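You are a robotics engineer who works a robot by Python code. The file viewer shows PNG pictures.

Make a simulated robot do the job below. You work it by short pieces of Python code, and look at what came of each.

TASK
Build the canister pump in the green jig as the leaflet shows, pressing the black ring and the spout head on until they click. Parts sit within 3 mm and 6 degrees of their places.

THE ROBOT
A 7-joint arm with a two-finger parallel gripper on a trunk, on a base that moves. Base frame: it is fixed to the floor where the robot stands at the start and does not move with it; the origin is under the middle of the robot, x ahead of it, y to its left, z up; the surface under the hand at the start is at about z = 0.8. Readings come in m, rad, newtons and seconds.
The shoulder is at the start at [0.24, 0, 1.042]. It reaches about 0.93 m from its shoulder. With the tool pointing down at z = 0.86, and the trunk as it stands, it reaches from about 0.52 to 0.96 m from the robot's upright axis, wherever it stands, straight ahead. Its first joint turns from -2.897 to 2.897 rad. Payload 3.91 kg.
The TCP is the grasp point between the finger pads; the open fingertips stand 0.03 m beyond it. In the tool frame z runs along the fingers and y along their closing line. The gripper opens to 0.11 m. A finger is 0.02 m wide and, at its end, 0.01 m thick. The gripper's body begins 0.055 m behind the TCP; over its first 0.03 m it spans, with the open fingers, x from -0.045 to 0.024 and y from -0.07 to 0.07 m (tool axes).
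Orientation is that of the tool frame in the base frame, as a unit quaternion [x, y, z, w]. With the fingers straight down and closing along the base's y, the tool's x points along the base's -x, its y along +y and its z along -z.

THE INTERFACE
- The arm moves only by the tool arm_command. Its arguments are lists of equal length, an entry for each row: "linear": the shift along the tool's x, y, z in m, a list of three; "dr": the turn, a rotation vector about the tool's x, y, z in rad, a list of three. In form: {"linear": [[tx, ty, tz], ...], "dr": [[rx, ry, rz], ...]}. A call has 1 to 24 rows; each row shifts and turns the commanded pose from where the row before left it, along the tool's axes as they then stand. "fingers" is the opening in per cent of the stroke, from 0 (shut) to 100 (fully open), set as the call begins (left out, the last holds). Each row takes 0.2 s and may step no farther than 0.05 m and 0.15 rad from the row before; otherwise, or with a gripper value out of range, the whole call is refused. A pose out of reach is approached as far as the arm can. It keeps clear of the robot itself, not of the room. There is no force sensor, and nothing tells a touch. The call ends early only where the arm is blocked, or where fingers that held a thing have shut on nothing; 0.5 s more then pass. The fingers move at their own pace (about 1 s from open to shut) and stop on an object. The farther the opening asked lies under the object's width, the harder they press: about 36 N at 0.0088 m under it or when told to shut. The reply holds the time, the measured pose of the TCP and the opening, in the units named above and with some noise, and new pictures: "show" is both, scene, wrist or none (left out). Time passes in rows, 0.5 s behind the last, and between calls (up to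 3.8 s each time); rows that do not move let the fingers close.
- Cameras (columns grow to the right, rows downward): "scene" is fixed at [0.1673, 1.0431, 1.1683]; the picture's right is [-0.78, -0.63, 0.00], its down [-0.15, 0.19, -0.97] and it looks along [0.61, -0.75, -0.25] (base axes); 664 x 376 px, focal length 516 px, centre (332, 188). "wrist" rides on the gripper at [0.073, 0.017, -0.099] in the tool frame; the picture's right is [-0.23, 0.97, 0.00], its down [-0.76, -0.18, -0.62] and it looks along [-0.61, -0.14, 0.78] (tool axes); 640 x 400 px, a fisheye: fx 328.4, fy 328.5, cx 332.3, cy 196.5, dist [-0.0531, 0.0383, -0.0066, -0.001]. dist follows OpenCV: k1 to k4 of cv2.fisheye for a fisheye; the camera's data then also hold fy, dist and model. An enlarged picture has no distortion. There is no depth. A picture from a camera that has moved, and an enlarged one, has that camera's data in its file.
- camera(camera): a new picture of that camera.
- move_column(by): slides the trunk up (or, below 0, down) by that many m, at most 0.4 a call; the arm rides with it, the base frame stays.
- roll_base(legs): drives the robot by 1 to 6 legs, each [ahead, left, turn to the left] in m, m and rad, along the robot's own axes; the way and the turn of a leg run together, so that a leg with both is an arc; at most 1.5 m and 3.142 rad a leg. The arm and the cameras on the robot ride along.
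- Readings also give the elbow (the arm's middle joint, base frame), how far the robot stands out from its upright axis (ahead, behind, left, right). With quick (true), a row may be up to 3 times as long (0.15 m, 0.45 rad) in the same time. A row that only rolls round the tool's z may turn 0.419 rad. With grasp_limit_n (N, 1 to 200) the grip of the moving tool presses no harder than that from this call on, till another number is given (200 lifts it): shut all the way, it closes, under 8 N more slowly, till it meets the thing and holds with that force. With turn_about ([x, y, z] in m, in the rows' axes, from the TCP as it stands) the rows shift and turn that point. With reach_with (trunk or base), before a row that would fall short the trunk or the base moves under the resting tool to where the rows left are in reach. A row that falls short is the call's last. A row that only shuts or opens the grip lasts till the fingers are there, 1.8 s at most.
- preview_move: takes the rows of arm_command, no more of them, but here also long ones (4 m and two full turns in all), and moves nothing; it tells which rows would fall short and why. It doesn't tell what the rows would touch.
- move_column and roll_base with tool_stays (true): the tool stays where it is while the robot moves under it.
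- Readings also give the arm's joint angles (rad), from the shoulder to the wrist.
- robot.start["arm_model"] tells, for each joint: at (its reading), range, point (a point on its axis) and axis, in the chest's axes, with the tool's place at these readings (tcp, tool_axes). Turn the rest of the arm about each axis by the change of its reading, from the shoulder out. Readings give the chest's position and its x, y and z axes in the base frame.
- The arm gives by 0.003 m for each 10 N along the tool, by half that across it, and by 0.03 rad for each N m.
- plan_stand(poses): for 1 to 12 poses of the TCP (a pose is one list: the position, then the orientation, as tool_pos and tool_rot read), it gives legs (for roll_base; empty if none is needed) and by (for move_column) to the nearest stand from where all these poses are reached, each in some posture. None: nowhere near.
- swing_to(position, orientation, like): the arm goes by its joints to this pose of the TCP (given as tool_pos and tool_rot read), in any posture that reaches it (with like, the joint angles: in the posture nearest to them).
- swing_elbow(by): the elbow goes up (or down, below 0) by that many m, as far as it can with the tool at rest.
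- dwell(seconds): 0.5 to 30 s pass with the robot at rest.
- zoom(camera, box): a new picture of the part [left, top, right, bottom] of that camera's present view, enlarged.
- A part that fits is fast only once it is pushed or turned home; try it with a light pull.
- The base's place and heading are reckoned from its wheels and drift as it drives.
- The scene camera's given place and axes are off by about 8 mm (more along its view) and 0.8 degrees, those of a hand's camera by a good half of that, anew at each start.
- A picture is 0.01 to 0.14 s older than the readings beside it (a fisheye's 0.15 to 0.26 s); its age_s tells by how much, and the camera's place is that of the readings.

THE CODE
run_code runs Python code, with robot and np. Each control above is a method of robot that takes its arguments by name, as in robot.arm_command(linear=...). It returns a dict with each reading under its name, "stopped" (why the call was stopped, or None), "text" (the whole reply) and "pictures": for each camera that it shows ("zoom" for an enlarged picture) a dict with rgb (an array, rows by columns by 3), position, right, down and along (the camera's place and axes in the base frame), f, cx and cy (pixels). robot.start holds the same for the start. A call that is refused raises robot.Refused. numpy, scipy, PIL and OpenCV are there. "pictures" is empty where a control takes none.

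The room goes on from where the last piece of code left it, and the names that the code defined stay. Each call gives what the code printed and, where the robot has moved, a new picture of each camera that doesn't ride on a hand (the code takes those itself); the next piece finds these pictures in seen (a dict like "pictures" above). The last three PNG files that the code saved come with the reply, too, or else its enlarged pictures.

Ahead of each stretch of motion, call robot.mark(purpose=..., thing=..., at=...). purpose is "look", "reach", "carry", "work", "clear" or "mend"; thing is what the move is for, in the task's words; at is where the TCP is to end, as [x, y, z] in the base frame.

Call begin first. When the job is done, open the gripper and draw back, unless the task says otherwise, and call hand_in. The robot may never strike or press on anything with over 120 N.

Request:
begin()

```text
The code runs in /workdir/runs/start0.
time: 0.0
tool_pos: [0.546, -0.1, 1.1282]
tool_rot: [0.0, 1.0, 0.0, 0.0]
gripper_width: 0.11
joint angles: [-0.794, 1.885, 0.892, 2.049, 0.934, 1.969, 1.642]
elbow: [0.4936, 0.2192, 1.1734]
trunk travel left (down, up): [-0.557, 0.126]
robot x, y, heading: [-0.001, 0.0043, 0.005]
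stands out: [0.594, 0.34, 0.34, 0.34]
chest position: [0.1408, 0.0005, 1.0426]
chest axes: [[1.0, 0.0, 0.0], [0.0, 1.0, 0.0], [0.0, 0.0, 1.0]]
at 0 s; pictures: scene
```

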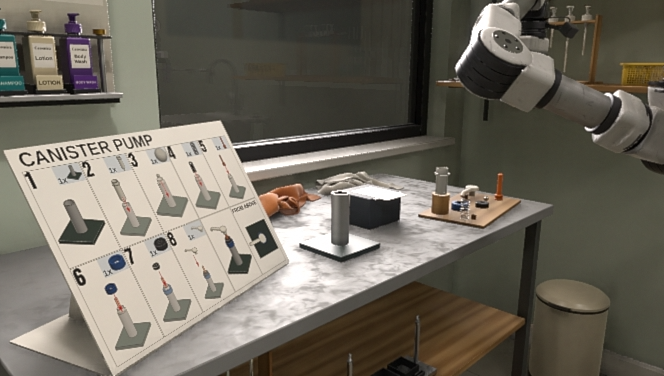

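```python
from PIL import Image
import json
print({k:(v if k not in('pictures',) else list(v)) for k,v in robot.start.items()})
def save(p,name,scale=1):
    im=Image.fromarray(p['rgb'].astype('uint8'))
    if scale!=1: im=im.resize((int(im.width*scale),int(im.height*scale)),Image.LANCZOS)
    im.save(name)
def zoom(cam,box,name):
    r=robot.zoom(camera=cam,box=box)
    p=r['pictures']['zoom']; save(p,name); return p
z1=zoom('scene',[0,110,300,376],'leaf.png')
print(z1['rgb'].shape,{k:v for k,v in z1.items() if k!='rgb'})
z2=zoom('scene',[410,155,530,235],'parts.png')
w=robot.camera(camera='wrist')['pictures']['wrist'];save(w,'w.png',2)
print({k:v for k,v in w.items() if k!='rgb'})
```

```text
{'stopped': None, 'text': 'time: 0.0\ntool_pos: [0.546, -0.1, 1.1282]\ntool_rot: [0.0, 1.0, 0.0, 0.0]\ngripper_width: 0.11\njoint angles: [-0.794, 1.885, 0.892, 2.049, 0.934, 1.969, 1.642]\nelbow: [0.4936, 0.2192, 1.1734]\ntrunk travel left (down, up): [-0.557, 0.126]\nrobot x, y, heading: [-0.001, 0.0043, 0.005]\nstands out: [0.594, 0.34, 0.34, 0.34]\nchest position: [0.1408, 0.0005, 1.0426]\nchest axes: [[1.0, 0.0, 0.0], [0.0, 1.0, 0.0], [0.0, 0.0, 1.0]]', 'time': 0.0, 'tool_pos': [0.546, -0.1, 1.1282], 'tool_rot': [0.0, 1.0, 0.0, 0.0], 'gripper_width': 0.11, 'joint angles': [-0.794, 1.885, 0.892, 2.049, 0.934, 1.969, 1.642], 'elbow': [0.4936, 0.2192, 1.1734], 'trunk travel left (down, up)': [-0.557, 0.126], 'robot x, y, heading': [-0.001, 0.0043, 0.005], 'stands out': [0.594, 0.34, 0.34, 0.34], 'chest position': [0.1408, 0.0005, 1.0426], 'chest axes': [[1.0, 0.0, 0.0], [0.0, 1.0, 0.0], [0.0, 0.0, 1.0]], 'pictures': ['scene', 'wrist'], 'arm_model': {'at': [-0.79482, 1.88461, 0.89274, 2.04884, 0.93358, 1.96891, 1.64323], 'range': [[-2.86234, 2.86234], [-1.15192, 2.16421], [-2.56563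, 2.56563], [0.03491, 2.56563], [-2.86234, 2.86234], [-2.00713, 2.00713], [-3.00197, 3.00197]], 'point': [[0.1, 0.0, 0.1], [0.1, 0.0, 0.0], [0.172, 0.0733, 0.0333], [0.3547, 0.2203, 0.1322], [0.39, 0.1245, 0.1962], [0.4064, -0.1005, 0.2911], [0.4064, -0.1005, 0.2211]], 'axis': [[0.0, 0.0, -1.0], [0.7137, -0.7005, 0.0], [0.6663, 0.6788, 0.3086], [0.6161, -0.2679, -0.7407], [0.0666, -0.9193, 0.3878], [0.9974, 0.0723, 0.0001], [0.0001, -0.0002, -1.0]], 'slides': [False, False, False, False, False, False, False], 'tcp': [0.4064, -0.1006, 0.0861], 'tool_axes': [[-1.0, 0.0, -0.0001], [0.0, 1.0, -0.0002], [0.0001, -0.0002, -1.0]]}}
(376, 664, 3) {'position': array([0.1673, 1.0431, 1.1683]), 'right': array([-0.7777, -0.6287,  0.    ]), 'down': array([-0.1549,  0.1916, -0.9692]), 'along': array([ 0.6093, -0.7537, -0.2464]), 'f': 730.1, 'cx': 469.3, 'cy': 110.3, 'age_s': 0.038}
{'position': array([ 0.4724, -0.0836,  1.2279]), 'right': array([ 2.276e-01,  9.737e-01, -4.000e-04]), 'down': array([ 0.7611, -0.1777,  0.6238]), 'along': array([ 0.6074, -0.1424, -0.7816]), 'f': 328.4, 'cx': 332.3, 'cy': 196.5, 'fy': 328.5, 'dist': array([-0.0531,  0.0383, -0.0066, -0.001 ]), 'model': 'fisheye', 'age_s': 0.175}
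at 0 s; pictures: leaf.png, parts.png, w.png
```

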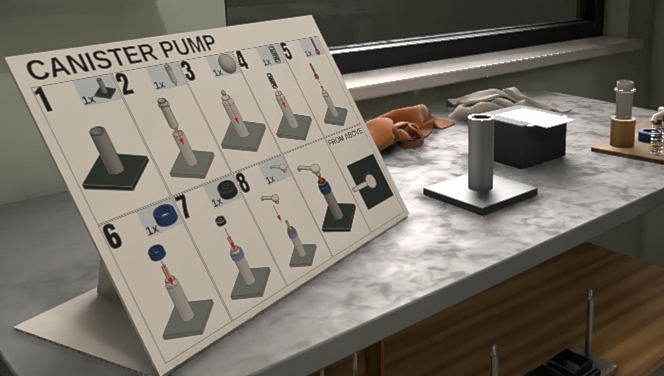

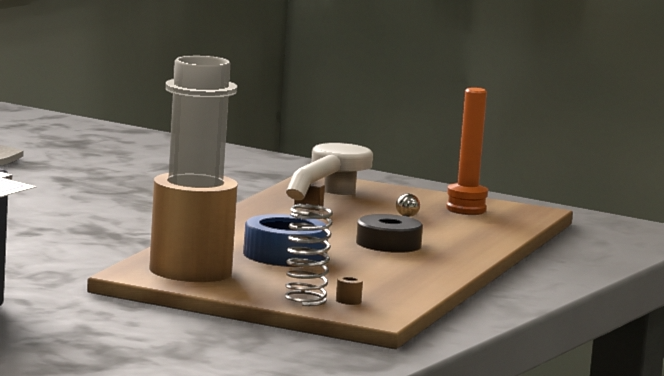

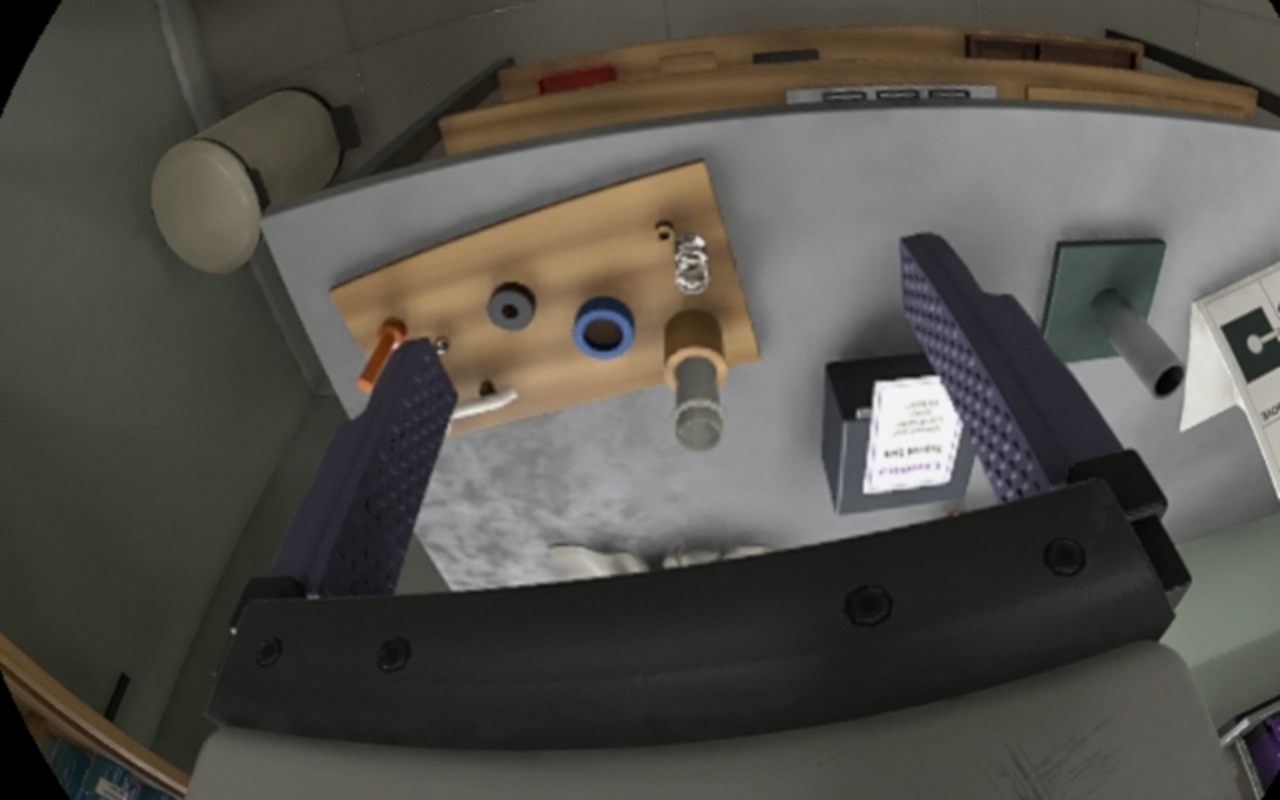

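```python
a=zoom('scene',[15,150,135,260],'l1.png')
b=zoom('scene',[120,125,260,230],'l2.png')
c=zoom('scene',[70,235,200,365],'l3.png')
for n in ['l1','l2','l3']:
    im=Image.open(n+'.png'); im.resize((im.width*2,im.height*2),Image.LANCZOS).save(n+'.png')
```

```text
at 0 s; pictures: l1.png, l2.png, l3.png
```

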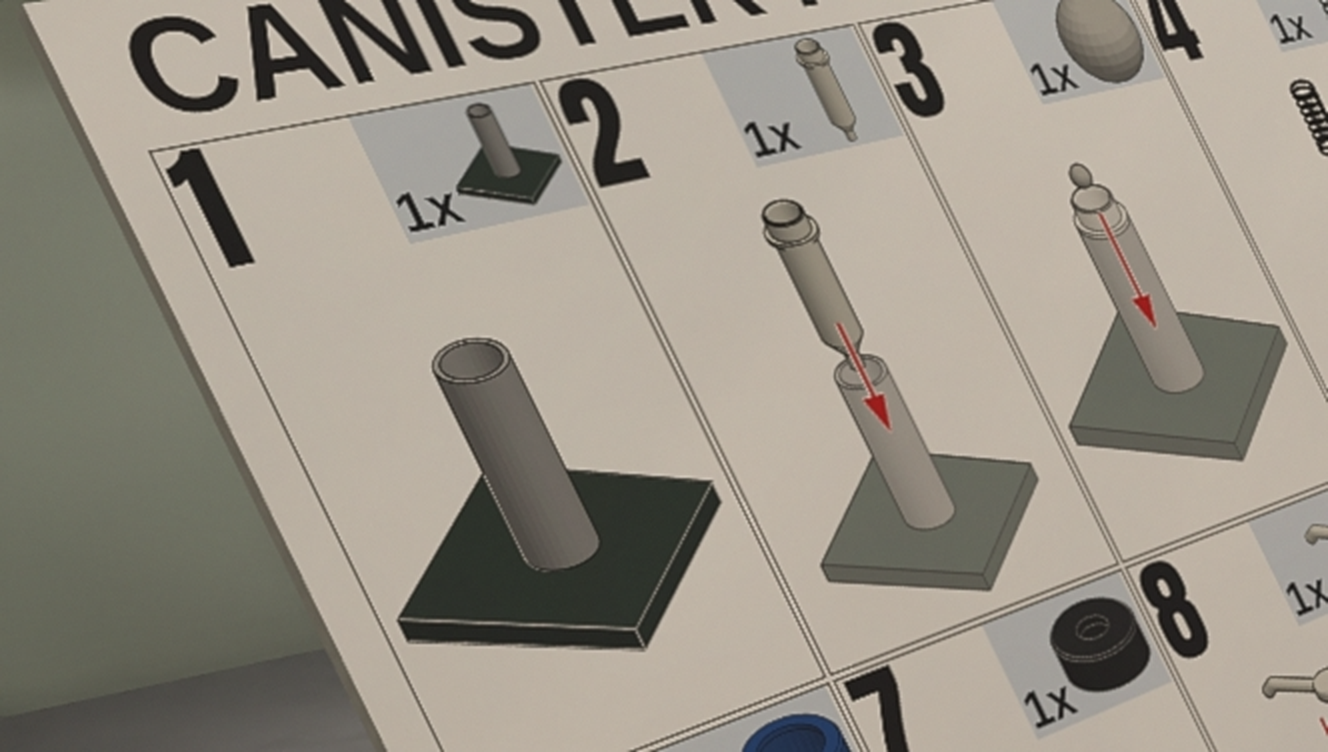

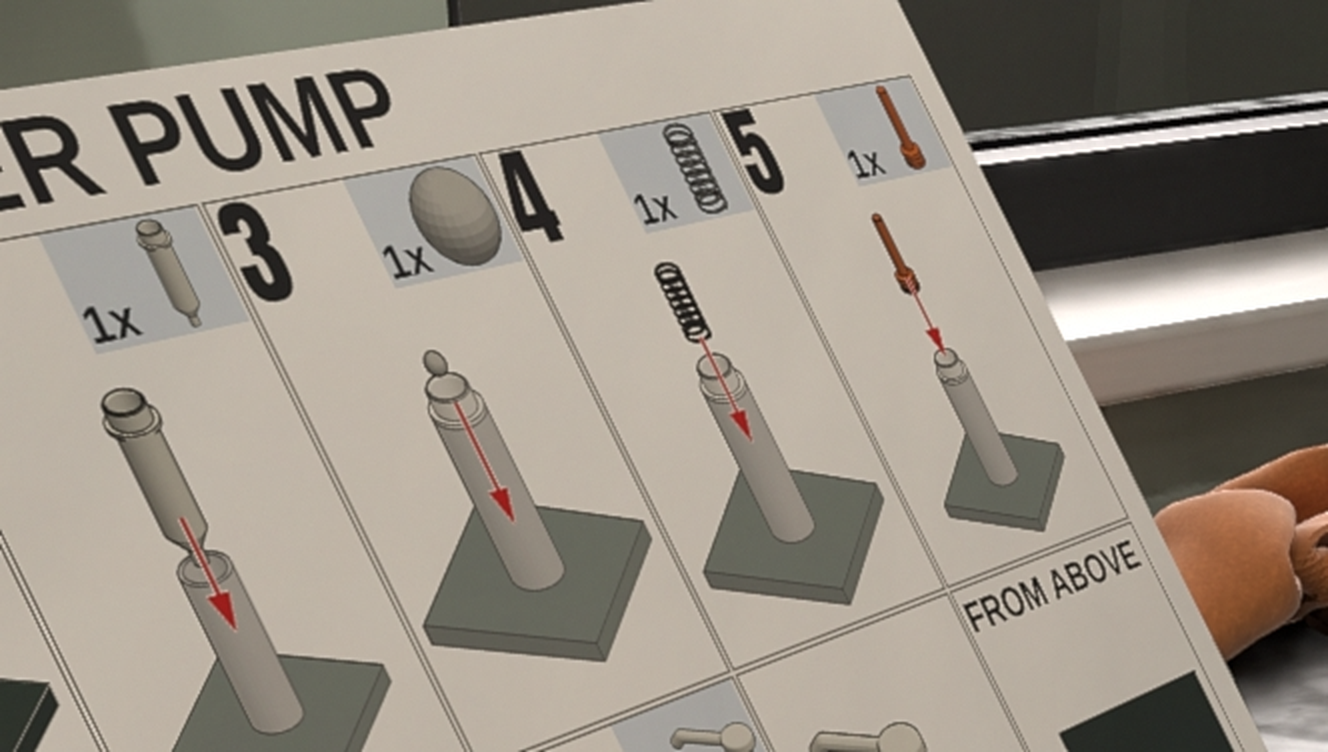

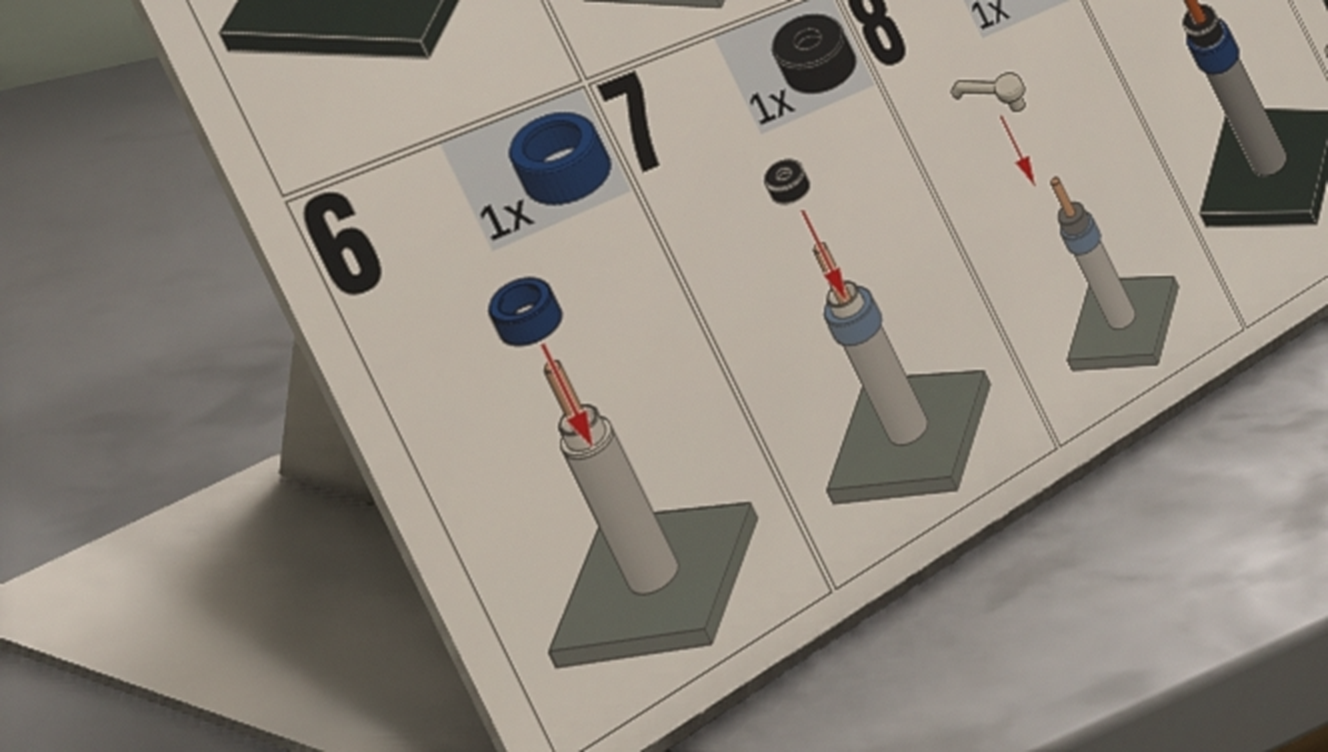

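```python
def zoom2(cam,box,name,s=2):
    r=robot.zoom(camera=cam,box=box)
    p=r['pictures']['zoom']; save(p,name,s); return p
a=zoom2('scene',[205,195,295,290],'l1.png')
b=zoom2('scene',[160,210,260,310],'l2.png')
zj=zoom2('scene',[290,180,390,265],'l3.png')
print({k:v for k,v in zj.items() if k!='rgb'})
```

```text
{'position': array([0.1673, 1.0431, 1.1683]), 'right': array([-0.7777, -0.6287,  0.    ]), 'down': array([-0.1549,  0.1916, -0.9692]), 'along': array([ 0.6093, -0.7537, -0.2464]), 'f': 2284.9, 'cx': 296.6, 'cy': 35.4, 'age_s': 0.038}
at 0 s; pictures: l1.png, l2.png, l3.png
```

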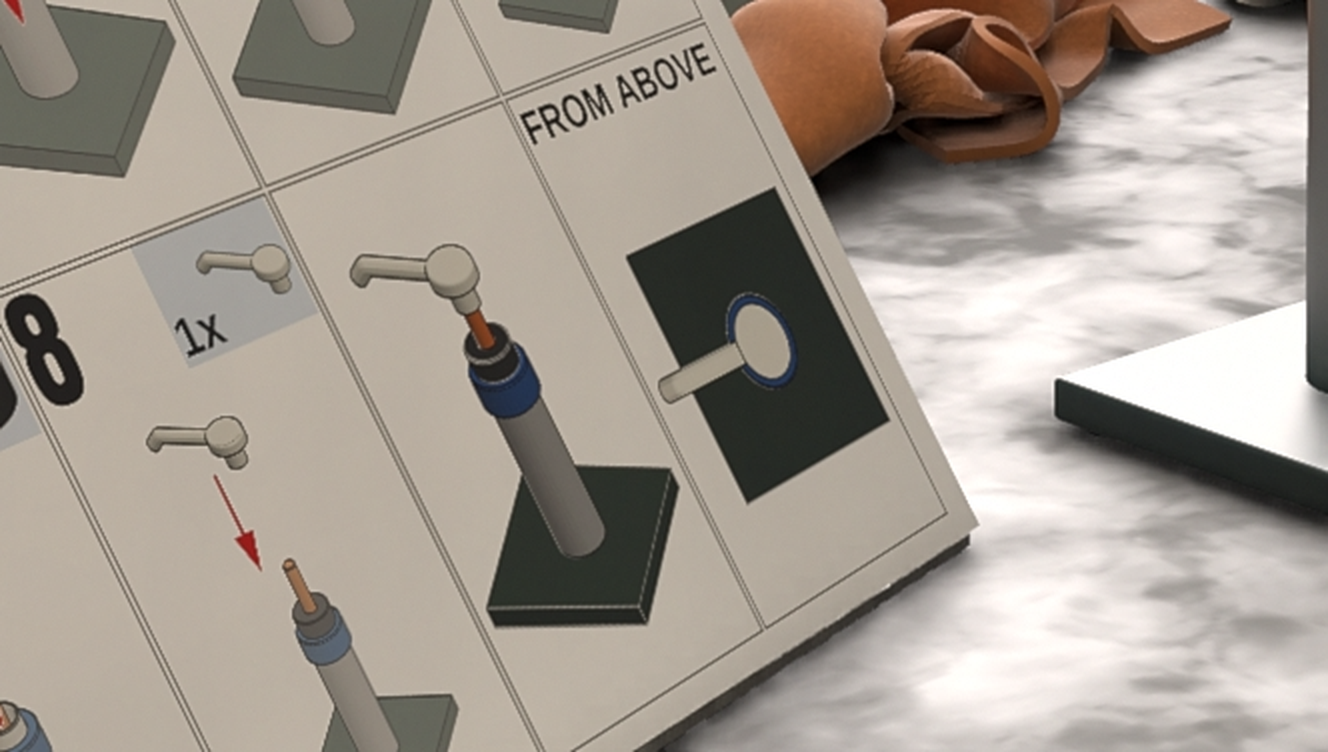

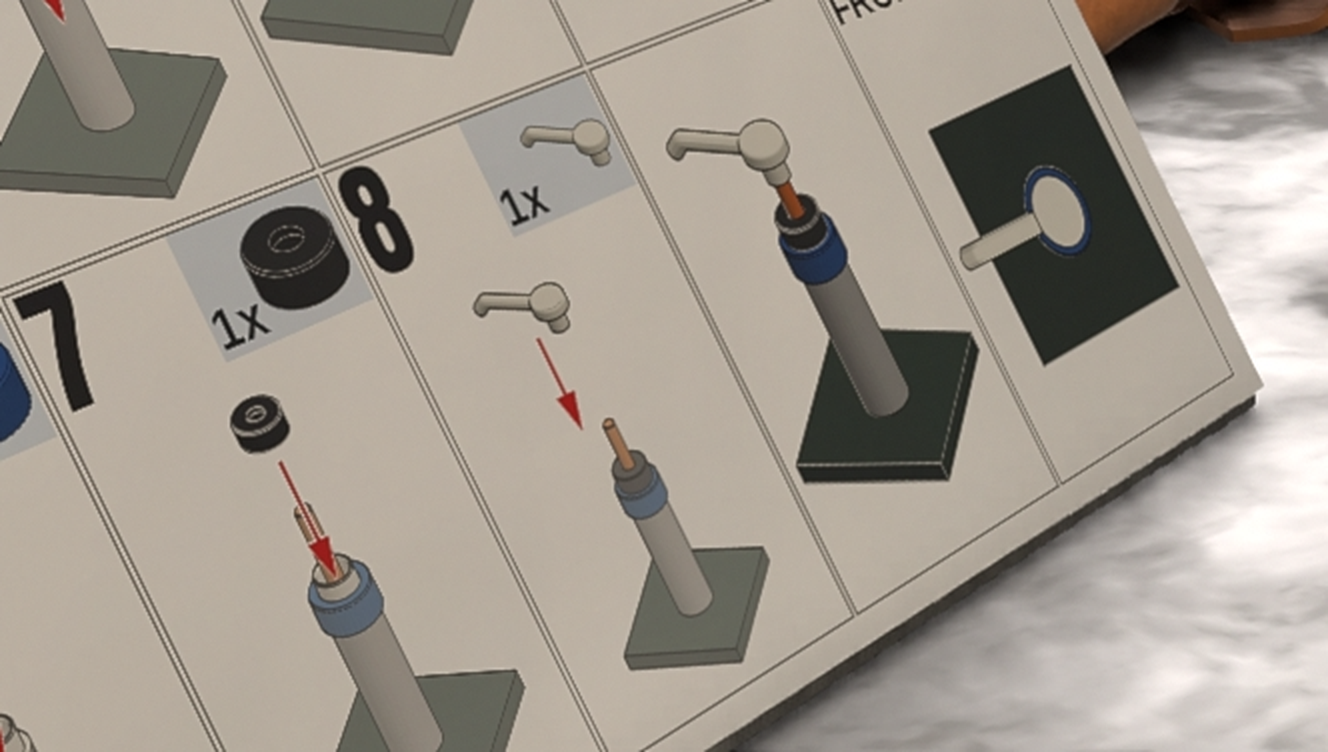

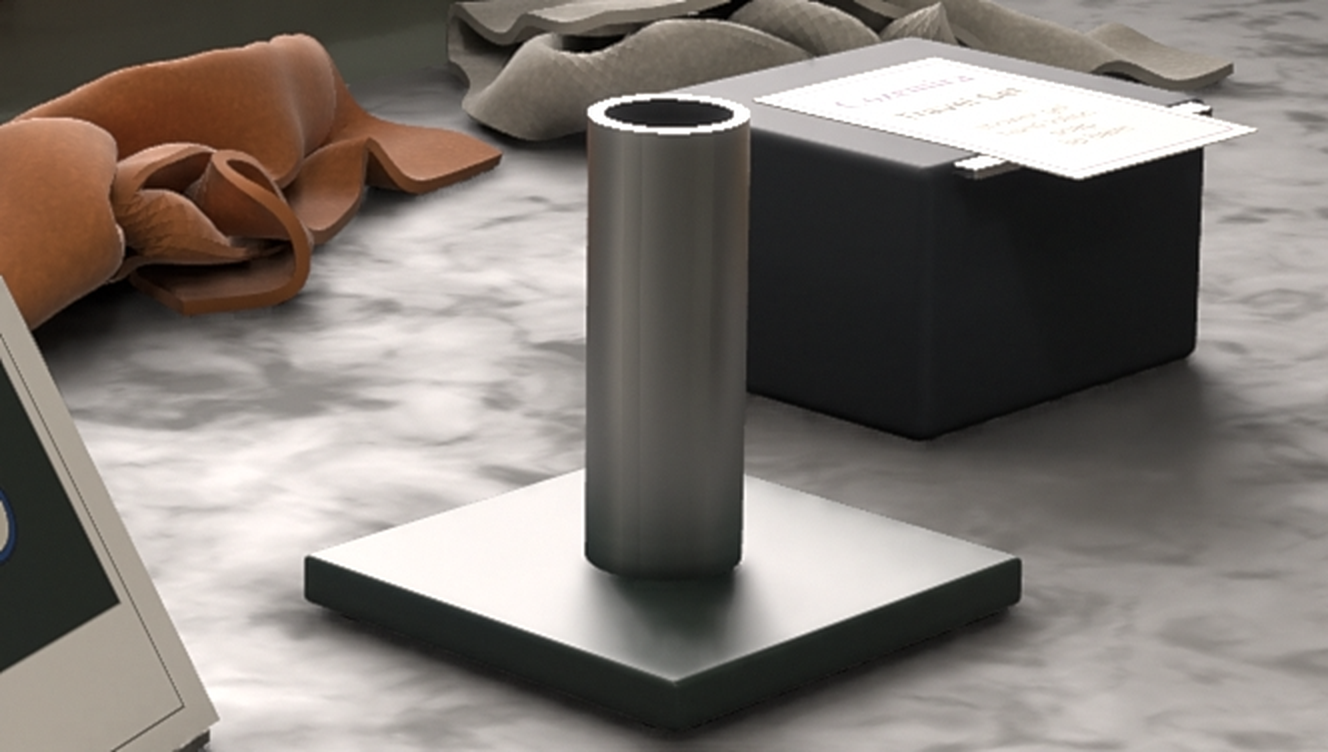

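```python
def meta(p): return {k:v for k,v in p.items() if k!='rgb'}
s1=zoom2('scene',[425,160,485,230],'l1.png')
s2=zoom2('scene',[455,168,515,215],'l2.png')
w1=zoom2('wrist',[160,70,390,230],'l3.png')
for p in (s1,s2,w1): print(meta(p))
```

```text
{'position': array([0.1673, 1.0431, 1.1683]), 'right': array([-0.7777, -0.6287,  0.    ]), 'down': array([-0.1549,  0.1916, -0.9692]), 'along': array([ 0.6093, -0.7537, -0.2464]), 'f': 2774.5, 'cx': -328.7, 'cy': 150.4, 'age_s': 0.038}
{'position': array([0.1673, 1.0431, 1.1683]), 'right': array([-0.7777, -0.6287,  0.    ]), 'down': array([-0.1549,  0.1916, -0.9692]), 'along': array([ 0.6093, -0.7537, -0.2464]), 'f': 4132.2, 'cx': -892.0, 'cy': 160.0, 'age_s': 0.038}
{'position': array([ 0.4724, -0.0836,  1.2279]), 'right': array([ 2.276e-01,  9.737e-01, -4.000e-04]), 'down': array([ 0.7611, -0.1777,  0.6238]), 'along': array([ 0.6074, -0.1424, -0.7816]), 'f': 783.7, 'cx': 491.8, 'cy': 455.3, 'age_s': 0.175}
at 0 s; pictures: l1.png, l2.png, l3.png
```

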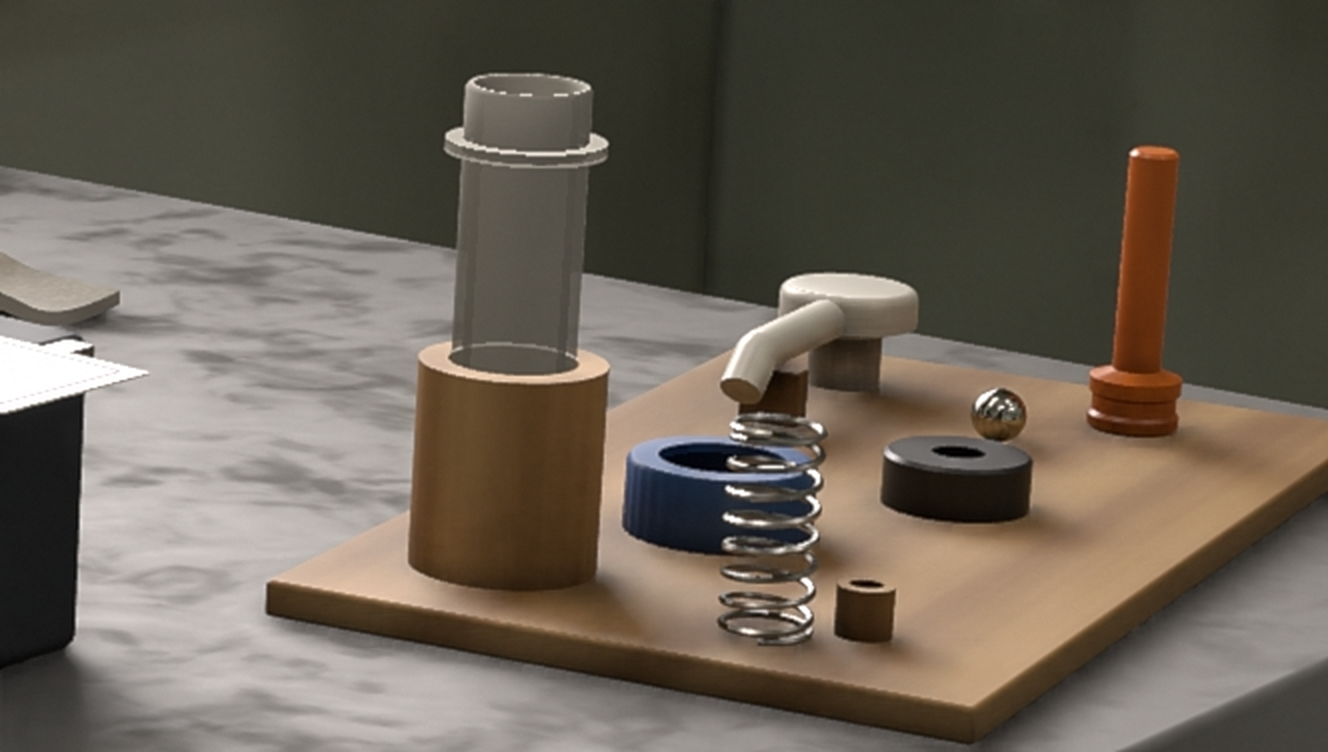

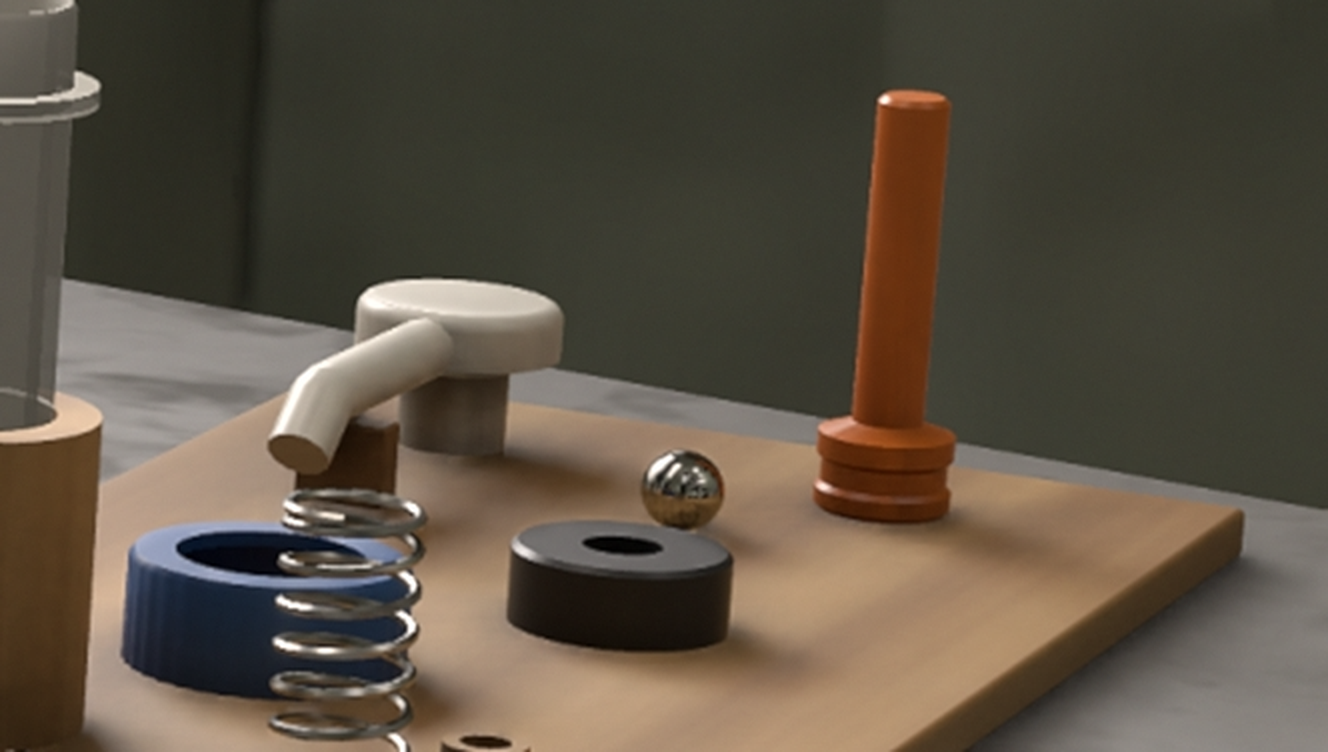

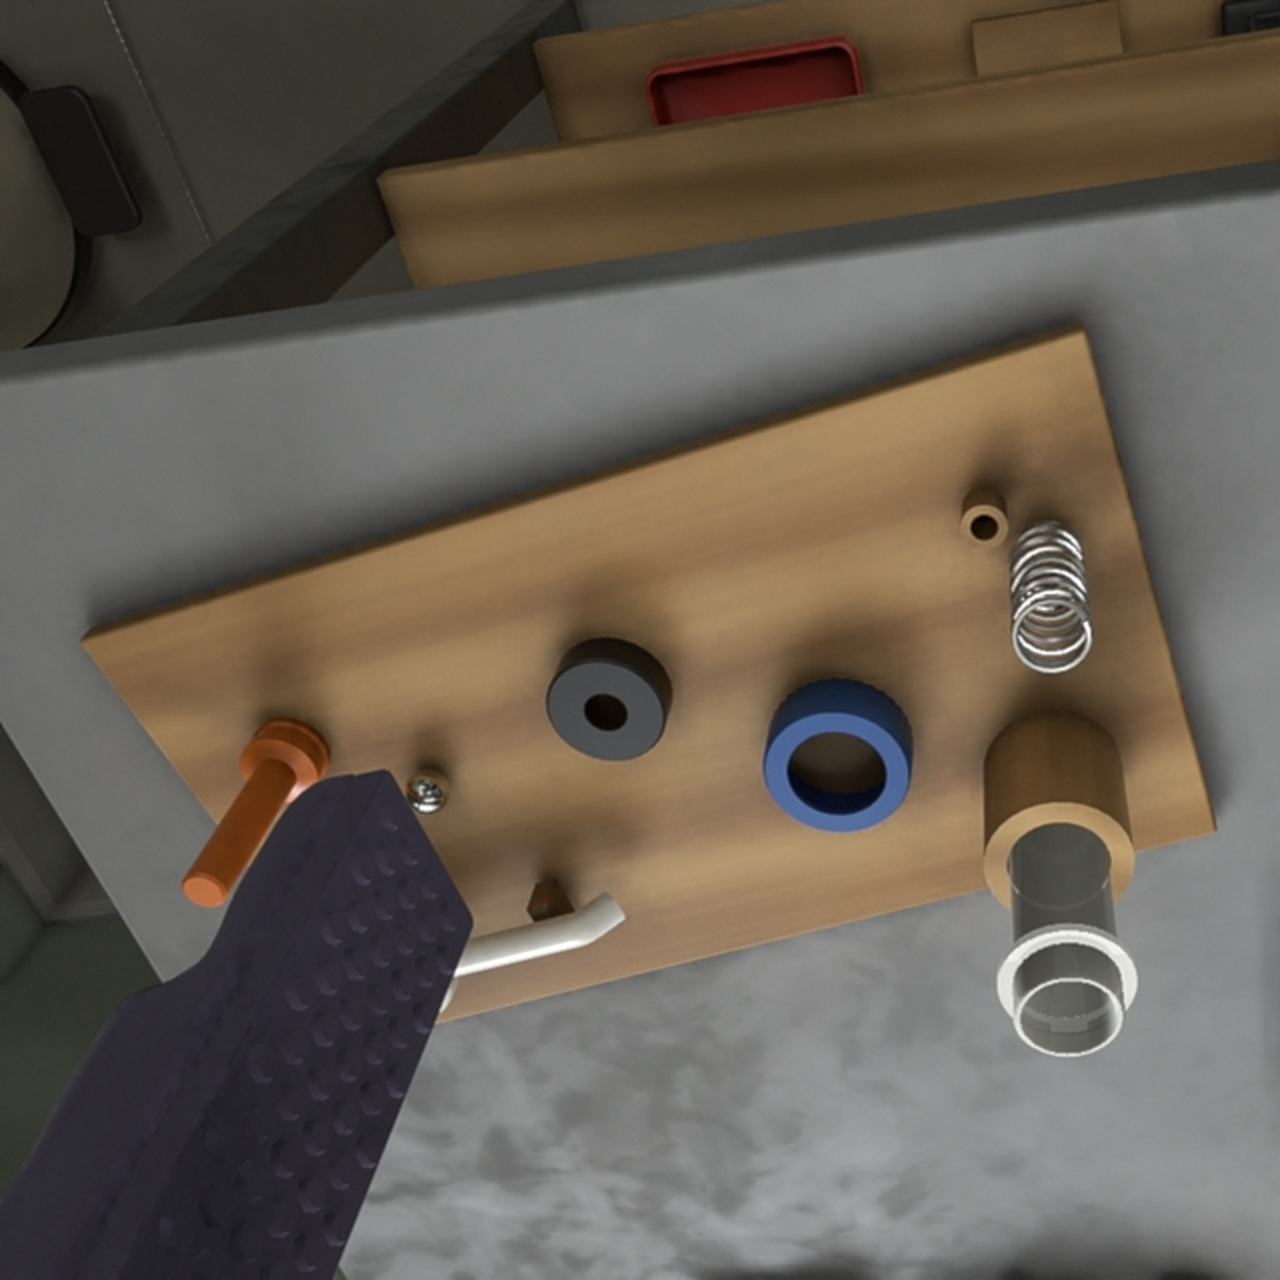

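```python
import cv2
from scipy.spatial.transform import Rotation as Rot
from scipy.optimize import least_squares
def ray(p,u,v):
    d=p['right']*(u-p['cx'])/p['f']+p['down']*(v-p['cy'])/p['f']+p['along']
    return np.array(p['position']),d/np.linalg.norm(d)
def tri(rays):
    A=np.zeros((3,3));b=np.zeros(3)
    for o,d in rays:
        M=np.eye(3)-np.outer(d,d);A+=M;b+=M@o
    x=np.linalg.solve(A,b)
    return x,[float(np.linalg.norm(np.cross(x-o,d))) for o,d in rays]
np.set_printoptions(precision=4,suppress=True)
pts={'house_top':((528,84),(1068,1017)),'holder_top':((513,361),(1059,858)),'spring_top':((778,425),(1052,636)),
'stand':((866,584),(984,527)),'blue':((722,456),(837,772)),'black':((958,452),(606,711)),'ball':((999,414),(427,792)),'piston_top':((1154,152),(203,888)),
'c1':((975,710),(1084,331)),'c2':((267,583),(1216,829))}
for k,(a,b) in pts.items():
    x,e=tri([ray(s1,a[0]/2,a[1]/2),ray(w1,b[0]/2,b[1]/2)]);print(k,x,np.round(e,4))
wj=zoom2('wrist',[510,110,610,210],'l1.png');print(meta(wj))
wh=zoom2('wrist',[310,150,390,230],'l2.png');print(meta(wh))
```

```text
house_top [ 0.7616 -0.1299  0.8992] [0.007 0.007]
holder_top [ 0.7599 -0.1289  0.8303] [0.0051 0.0051]
spring_top [ 0.6848 -0.1152  0.8292] [0.0038 0.0038]
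stand [ 0.6667 -0.1304  0.7903] [0.0028 0.0028]
blue [ 0.7357 -0.1968  0.7951] [0.0044 0.0044]
black [ 0.7027 -0.2659  0.7859] [0.0033 0.0033]
ball [ 0.724  -0.3427  0.7759] [0.0038 0.0038]
piston_top [ 0.7046 -0.3886  0.8419] [0.0033 0.0033]
c1 [ 0.6216 -0.0904  0.779 ] [0.0018 0.0018]
c2 [ 0.7962 -0.0788  0.7803] [0.0057 0.0057]
{'position': array([ 0.4724, -0.0836,  1.2279]), 'right': array([ 0.2276,  0.9737, -0.0004]), 'down': array([ 0.7611, -0.1777,  0.6238]), 'along': array([ 0.6074, -0.1424, -0.7816]), 'f': 1056.4, 'cx': -645.4, 'cy': 490.0, 'age_s': 0.175}
{'position': array([ 0.4724, -0.0836,  1.2279]), 'right': array([ 0.2276,  0.9737, -0.0004]), 'down': array([ 0.7611, -0.1777,  0.6238]), 'along': array([ 0.6074, -0.1424, -0.7816]), 'f': 2387.5, 'cx': 187.6, 'cy': 368.4, 'age_s': 0.175}
at 0 s; pictures: l1.png, l2.png
```

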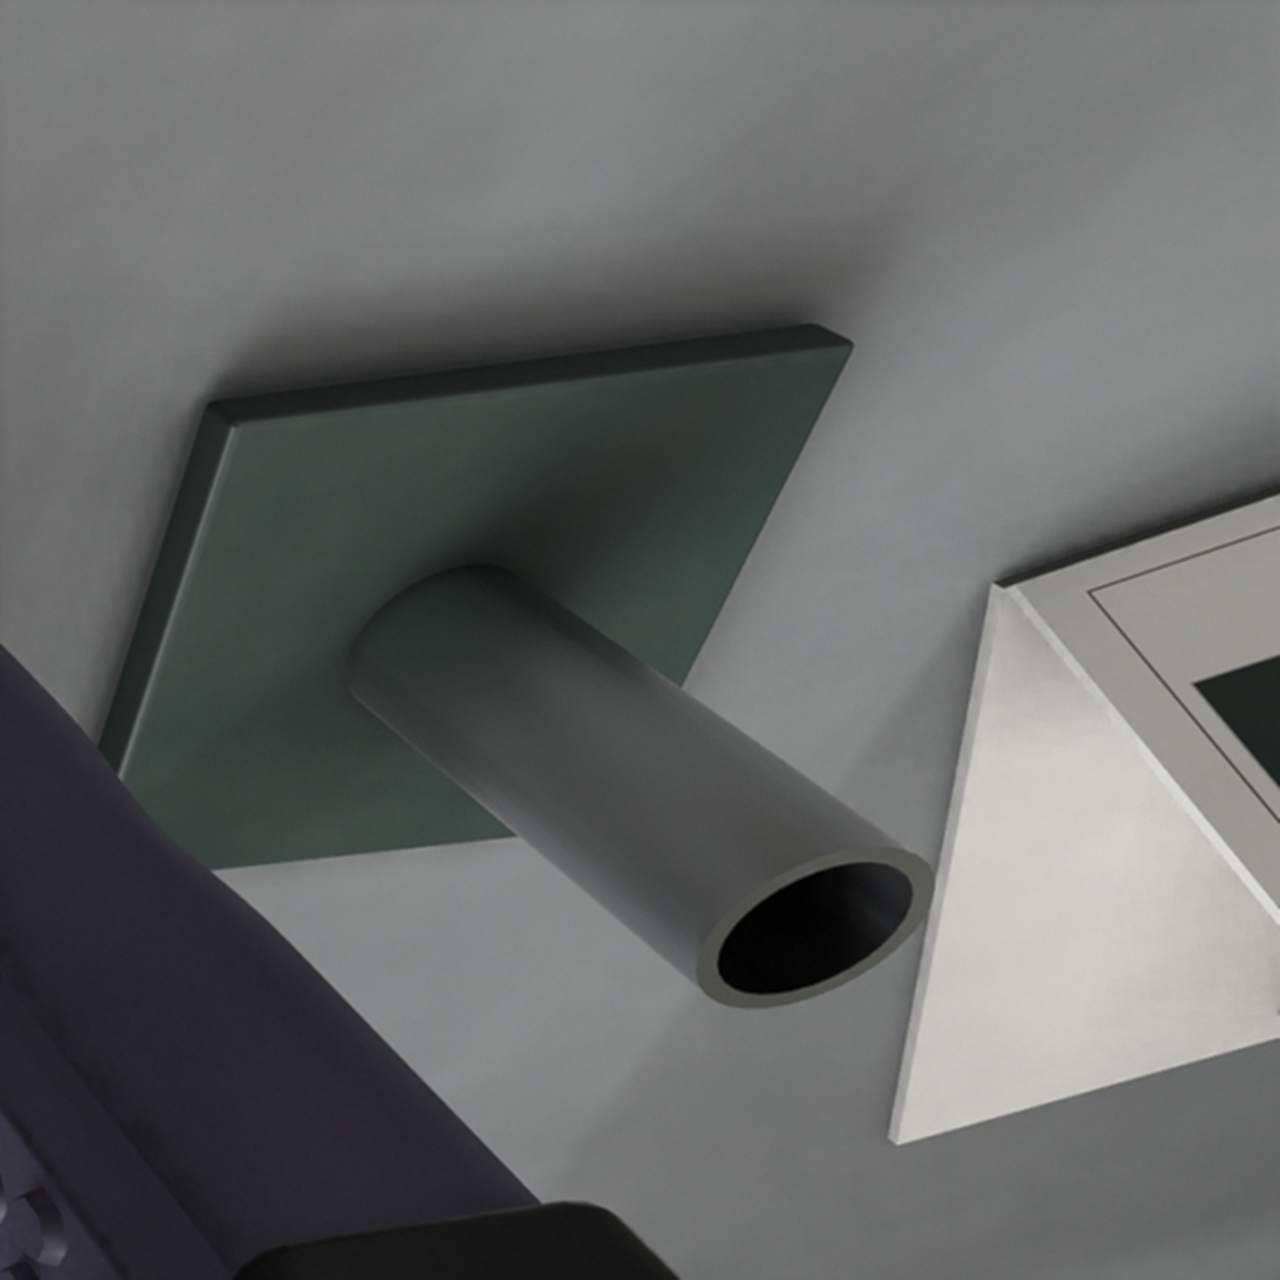

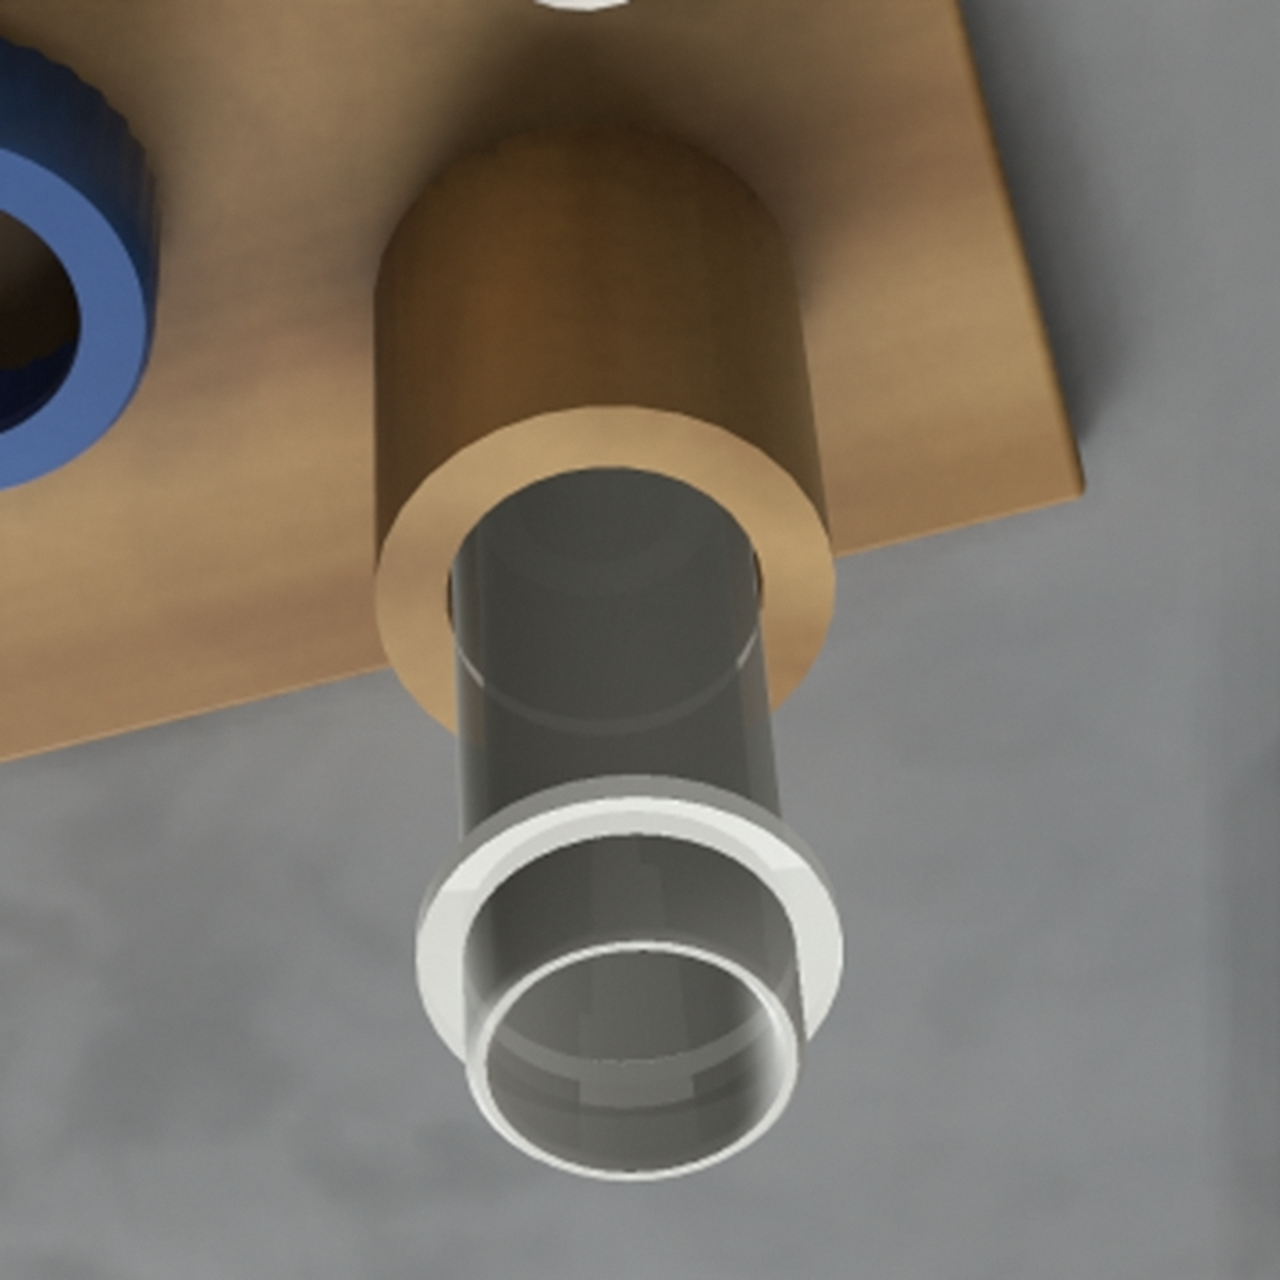

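```python
fl=zoom2('wrist',[150,160,250,260],'l1.png');print(meta(fl))
fr=zoom2('wrist',[430,105,530,205],'l2.png');print(meta(fr))
r=robot.camera(camera='scene');print(r['text'])
x,e=tri([ray(zj,668/2,114/2),ray(wj,815/2,927/2)]);print(x,e)
g=zoom2('scene',[440,0,600,130],'l3.png')
```

```text
{'position': array([ 0.4724, -0.0836,  1.2279]), 'right': array([ 0.2276,  0.9737, -0.0004]), 'down': array([ 0.7611, -0.1777,  0.6238]), 'along': array([ 0.6074, -0.1424, -0.7816]), 'f': 1665.7, 'cx': 1067.8, 'cy': 239.4, 'age_s': 0.175}
{'position': array([ 0.4724, -0.0836,  1.2279]), 'right': array([ 0.2276,  0.9737, -0.0004]), 'down': array([ 0.7611, -0.1777,  0.6238]), 'along': array([ 0.6074, -0.1424, -0.7816]), 'f': 1532.1, 'cx': -472.4, 'cy': 554.3, 'age_s': 0.175}
taken
[0.7935 0.2467 0.9056] [0.005968927398107311, 0.005968927398107165]
at 0 s; pictures: l1.png, l2.png, l3.png
```

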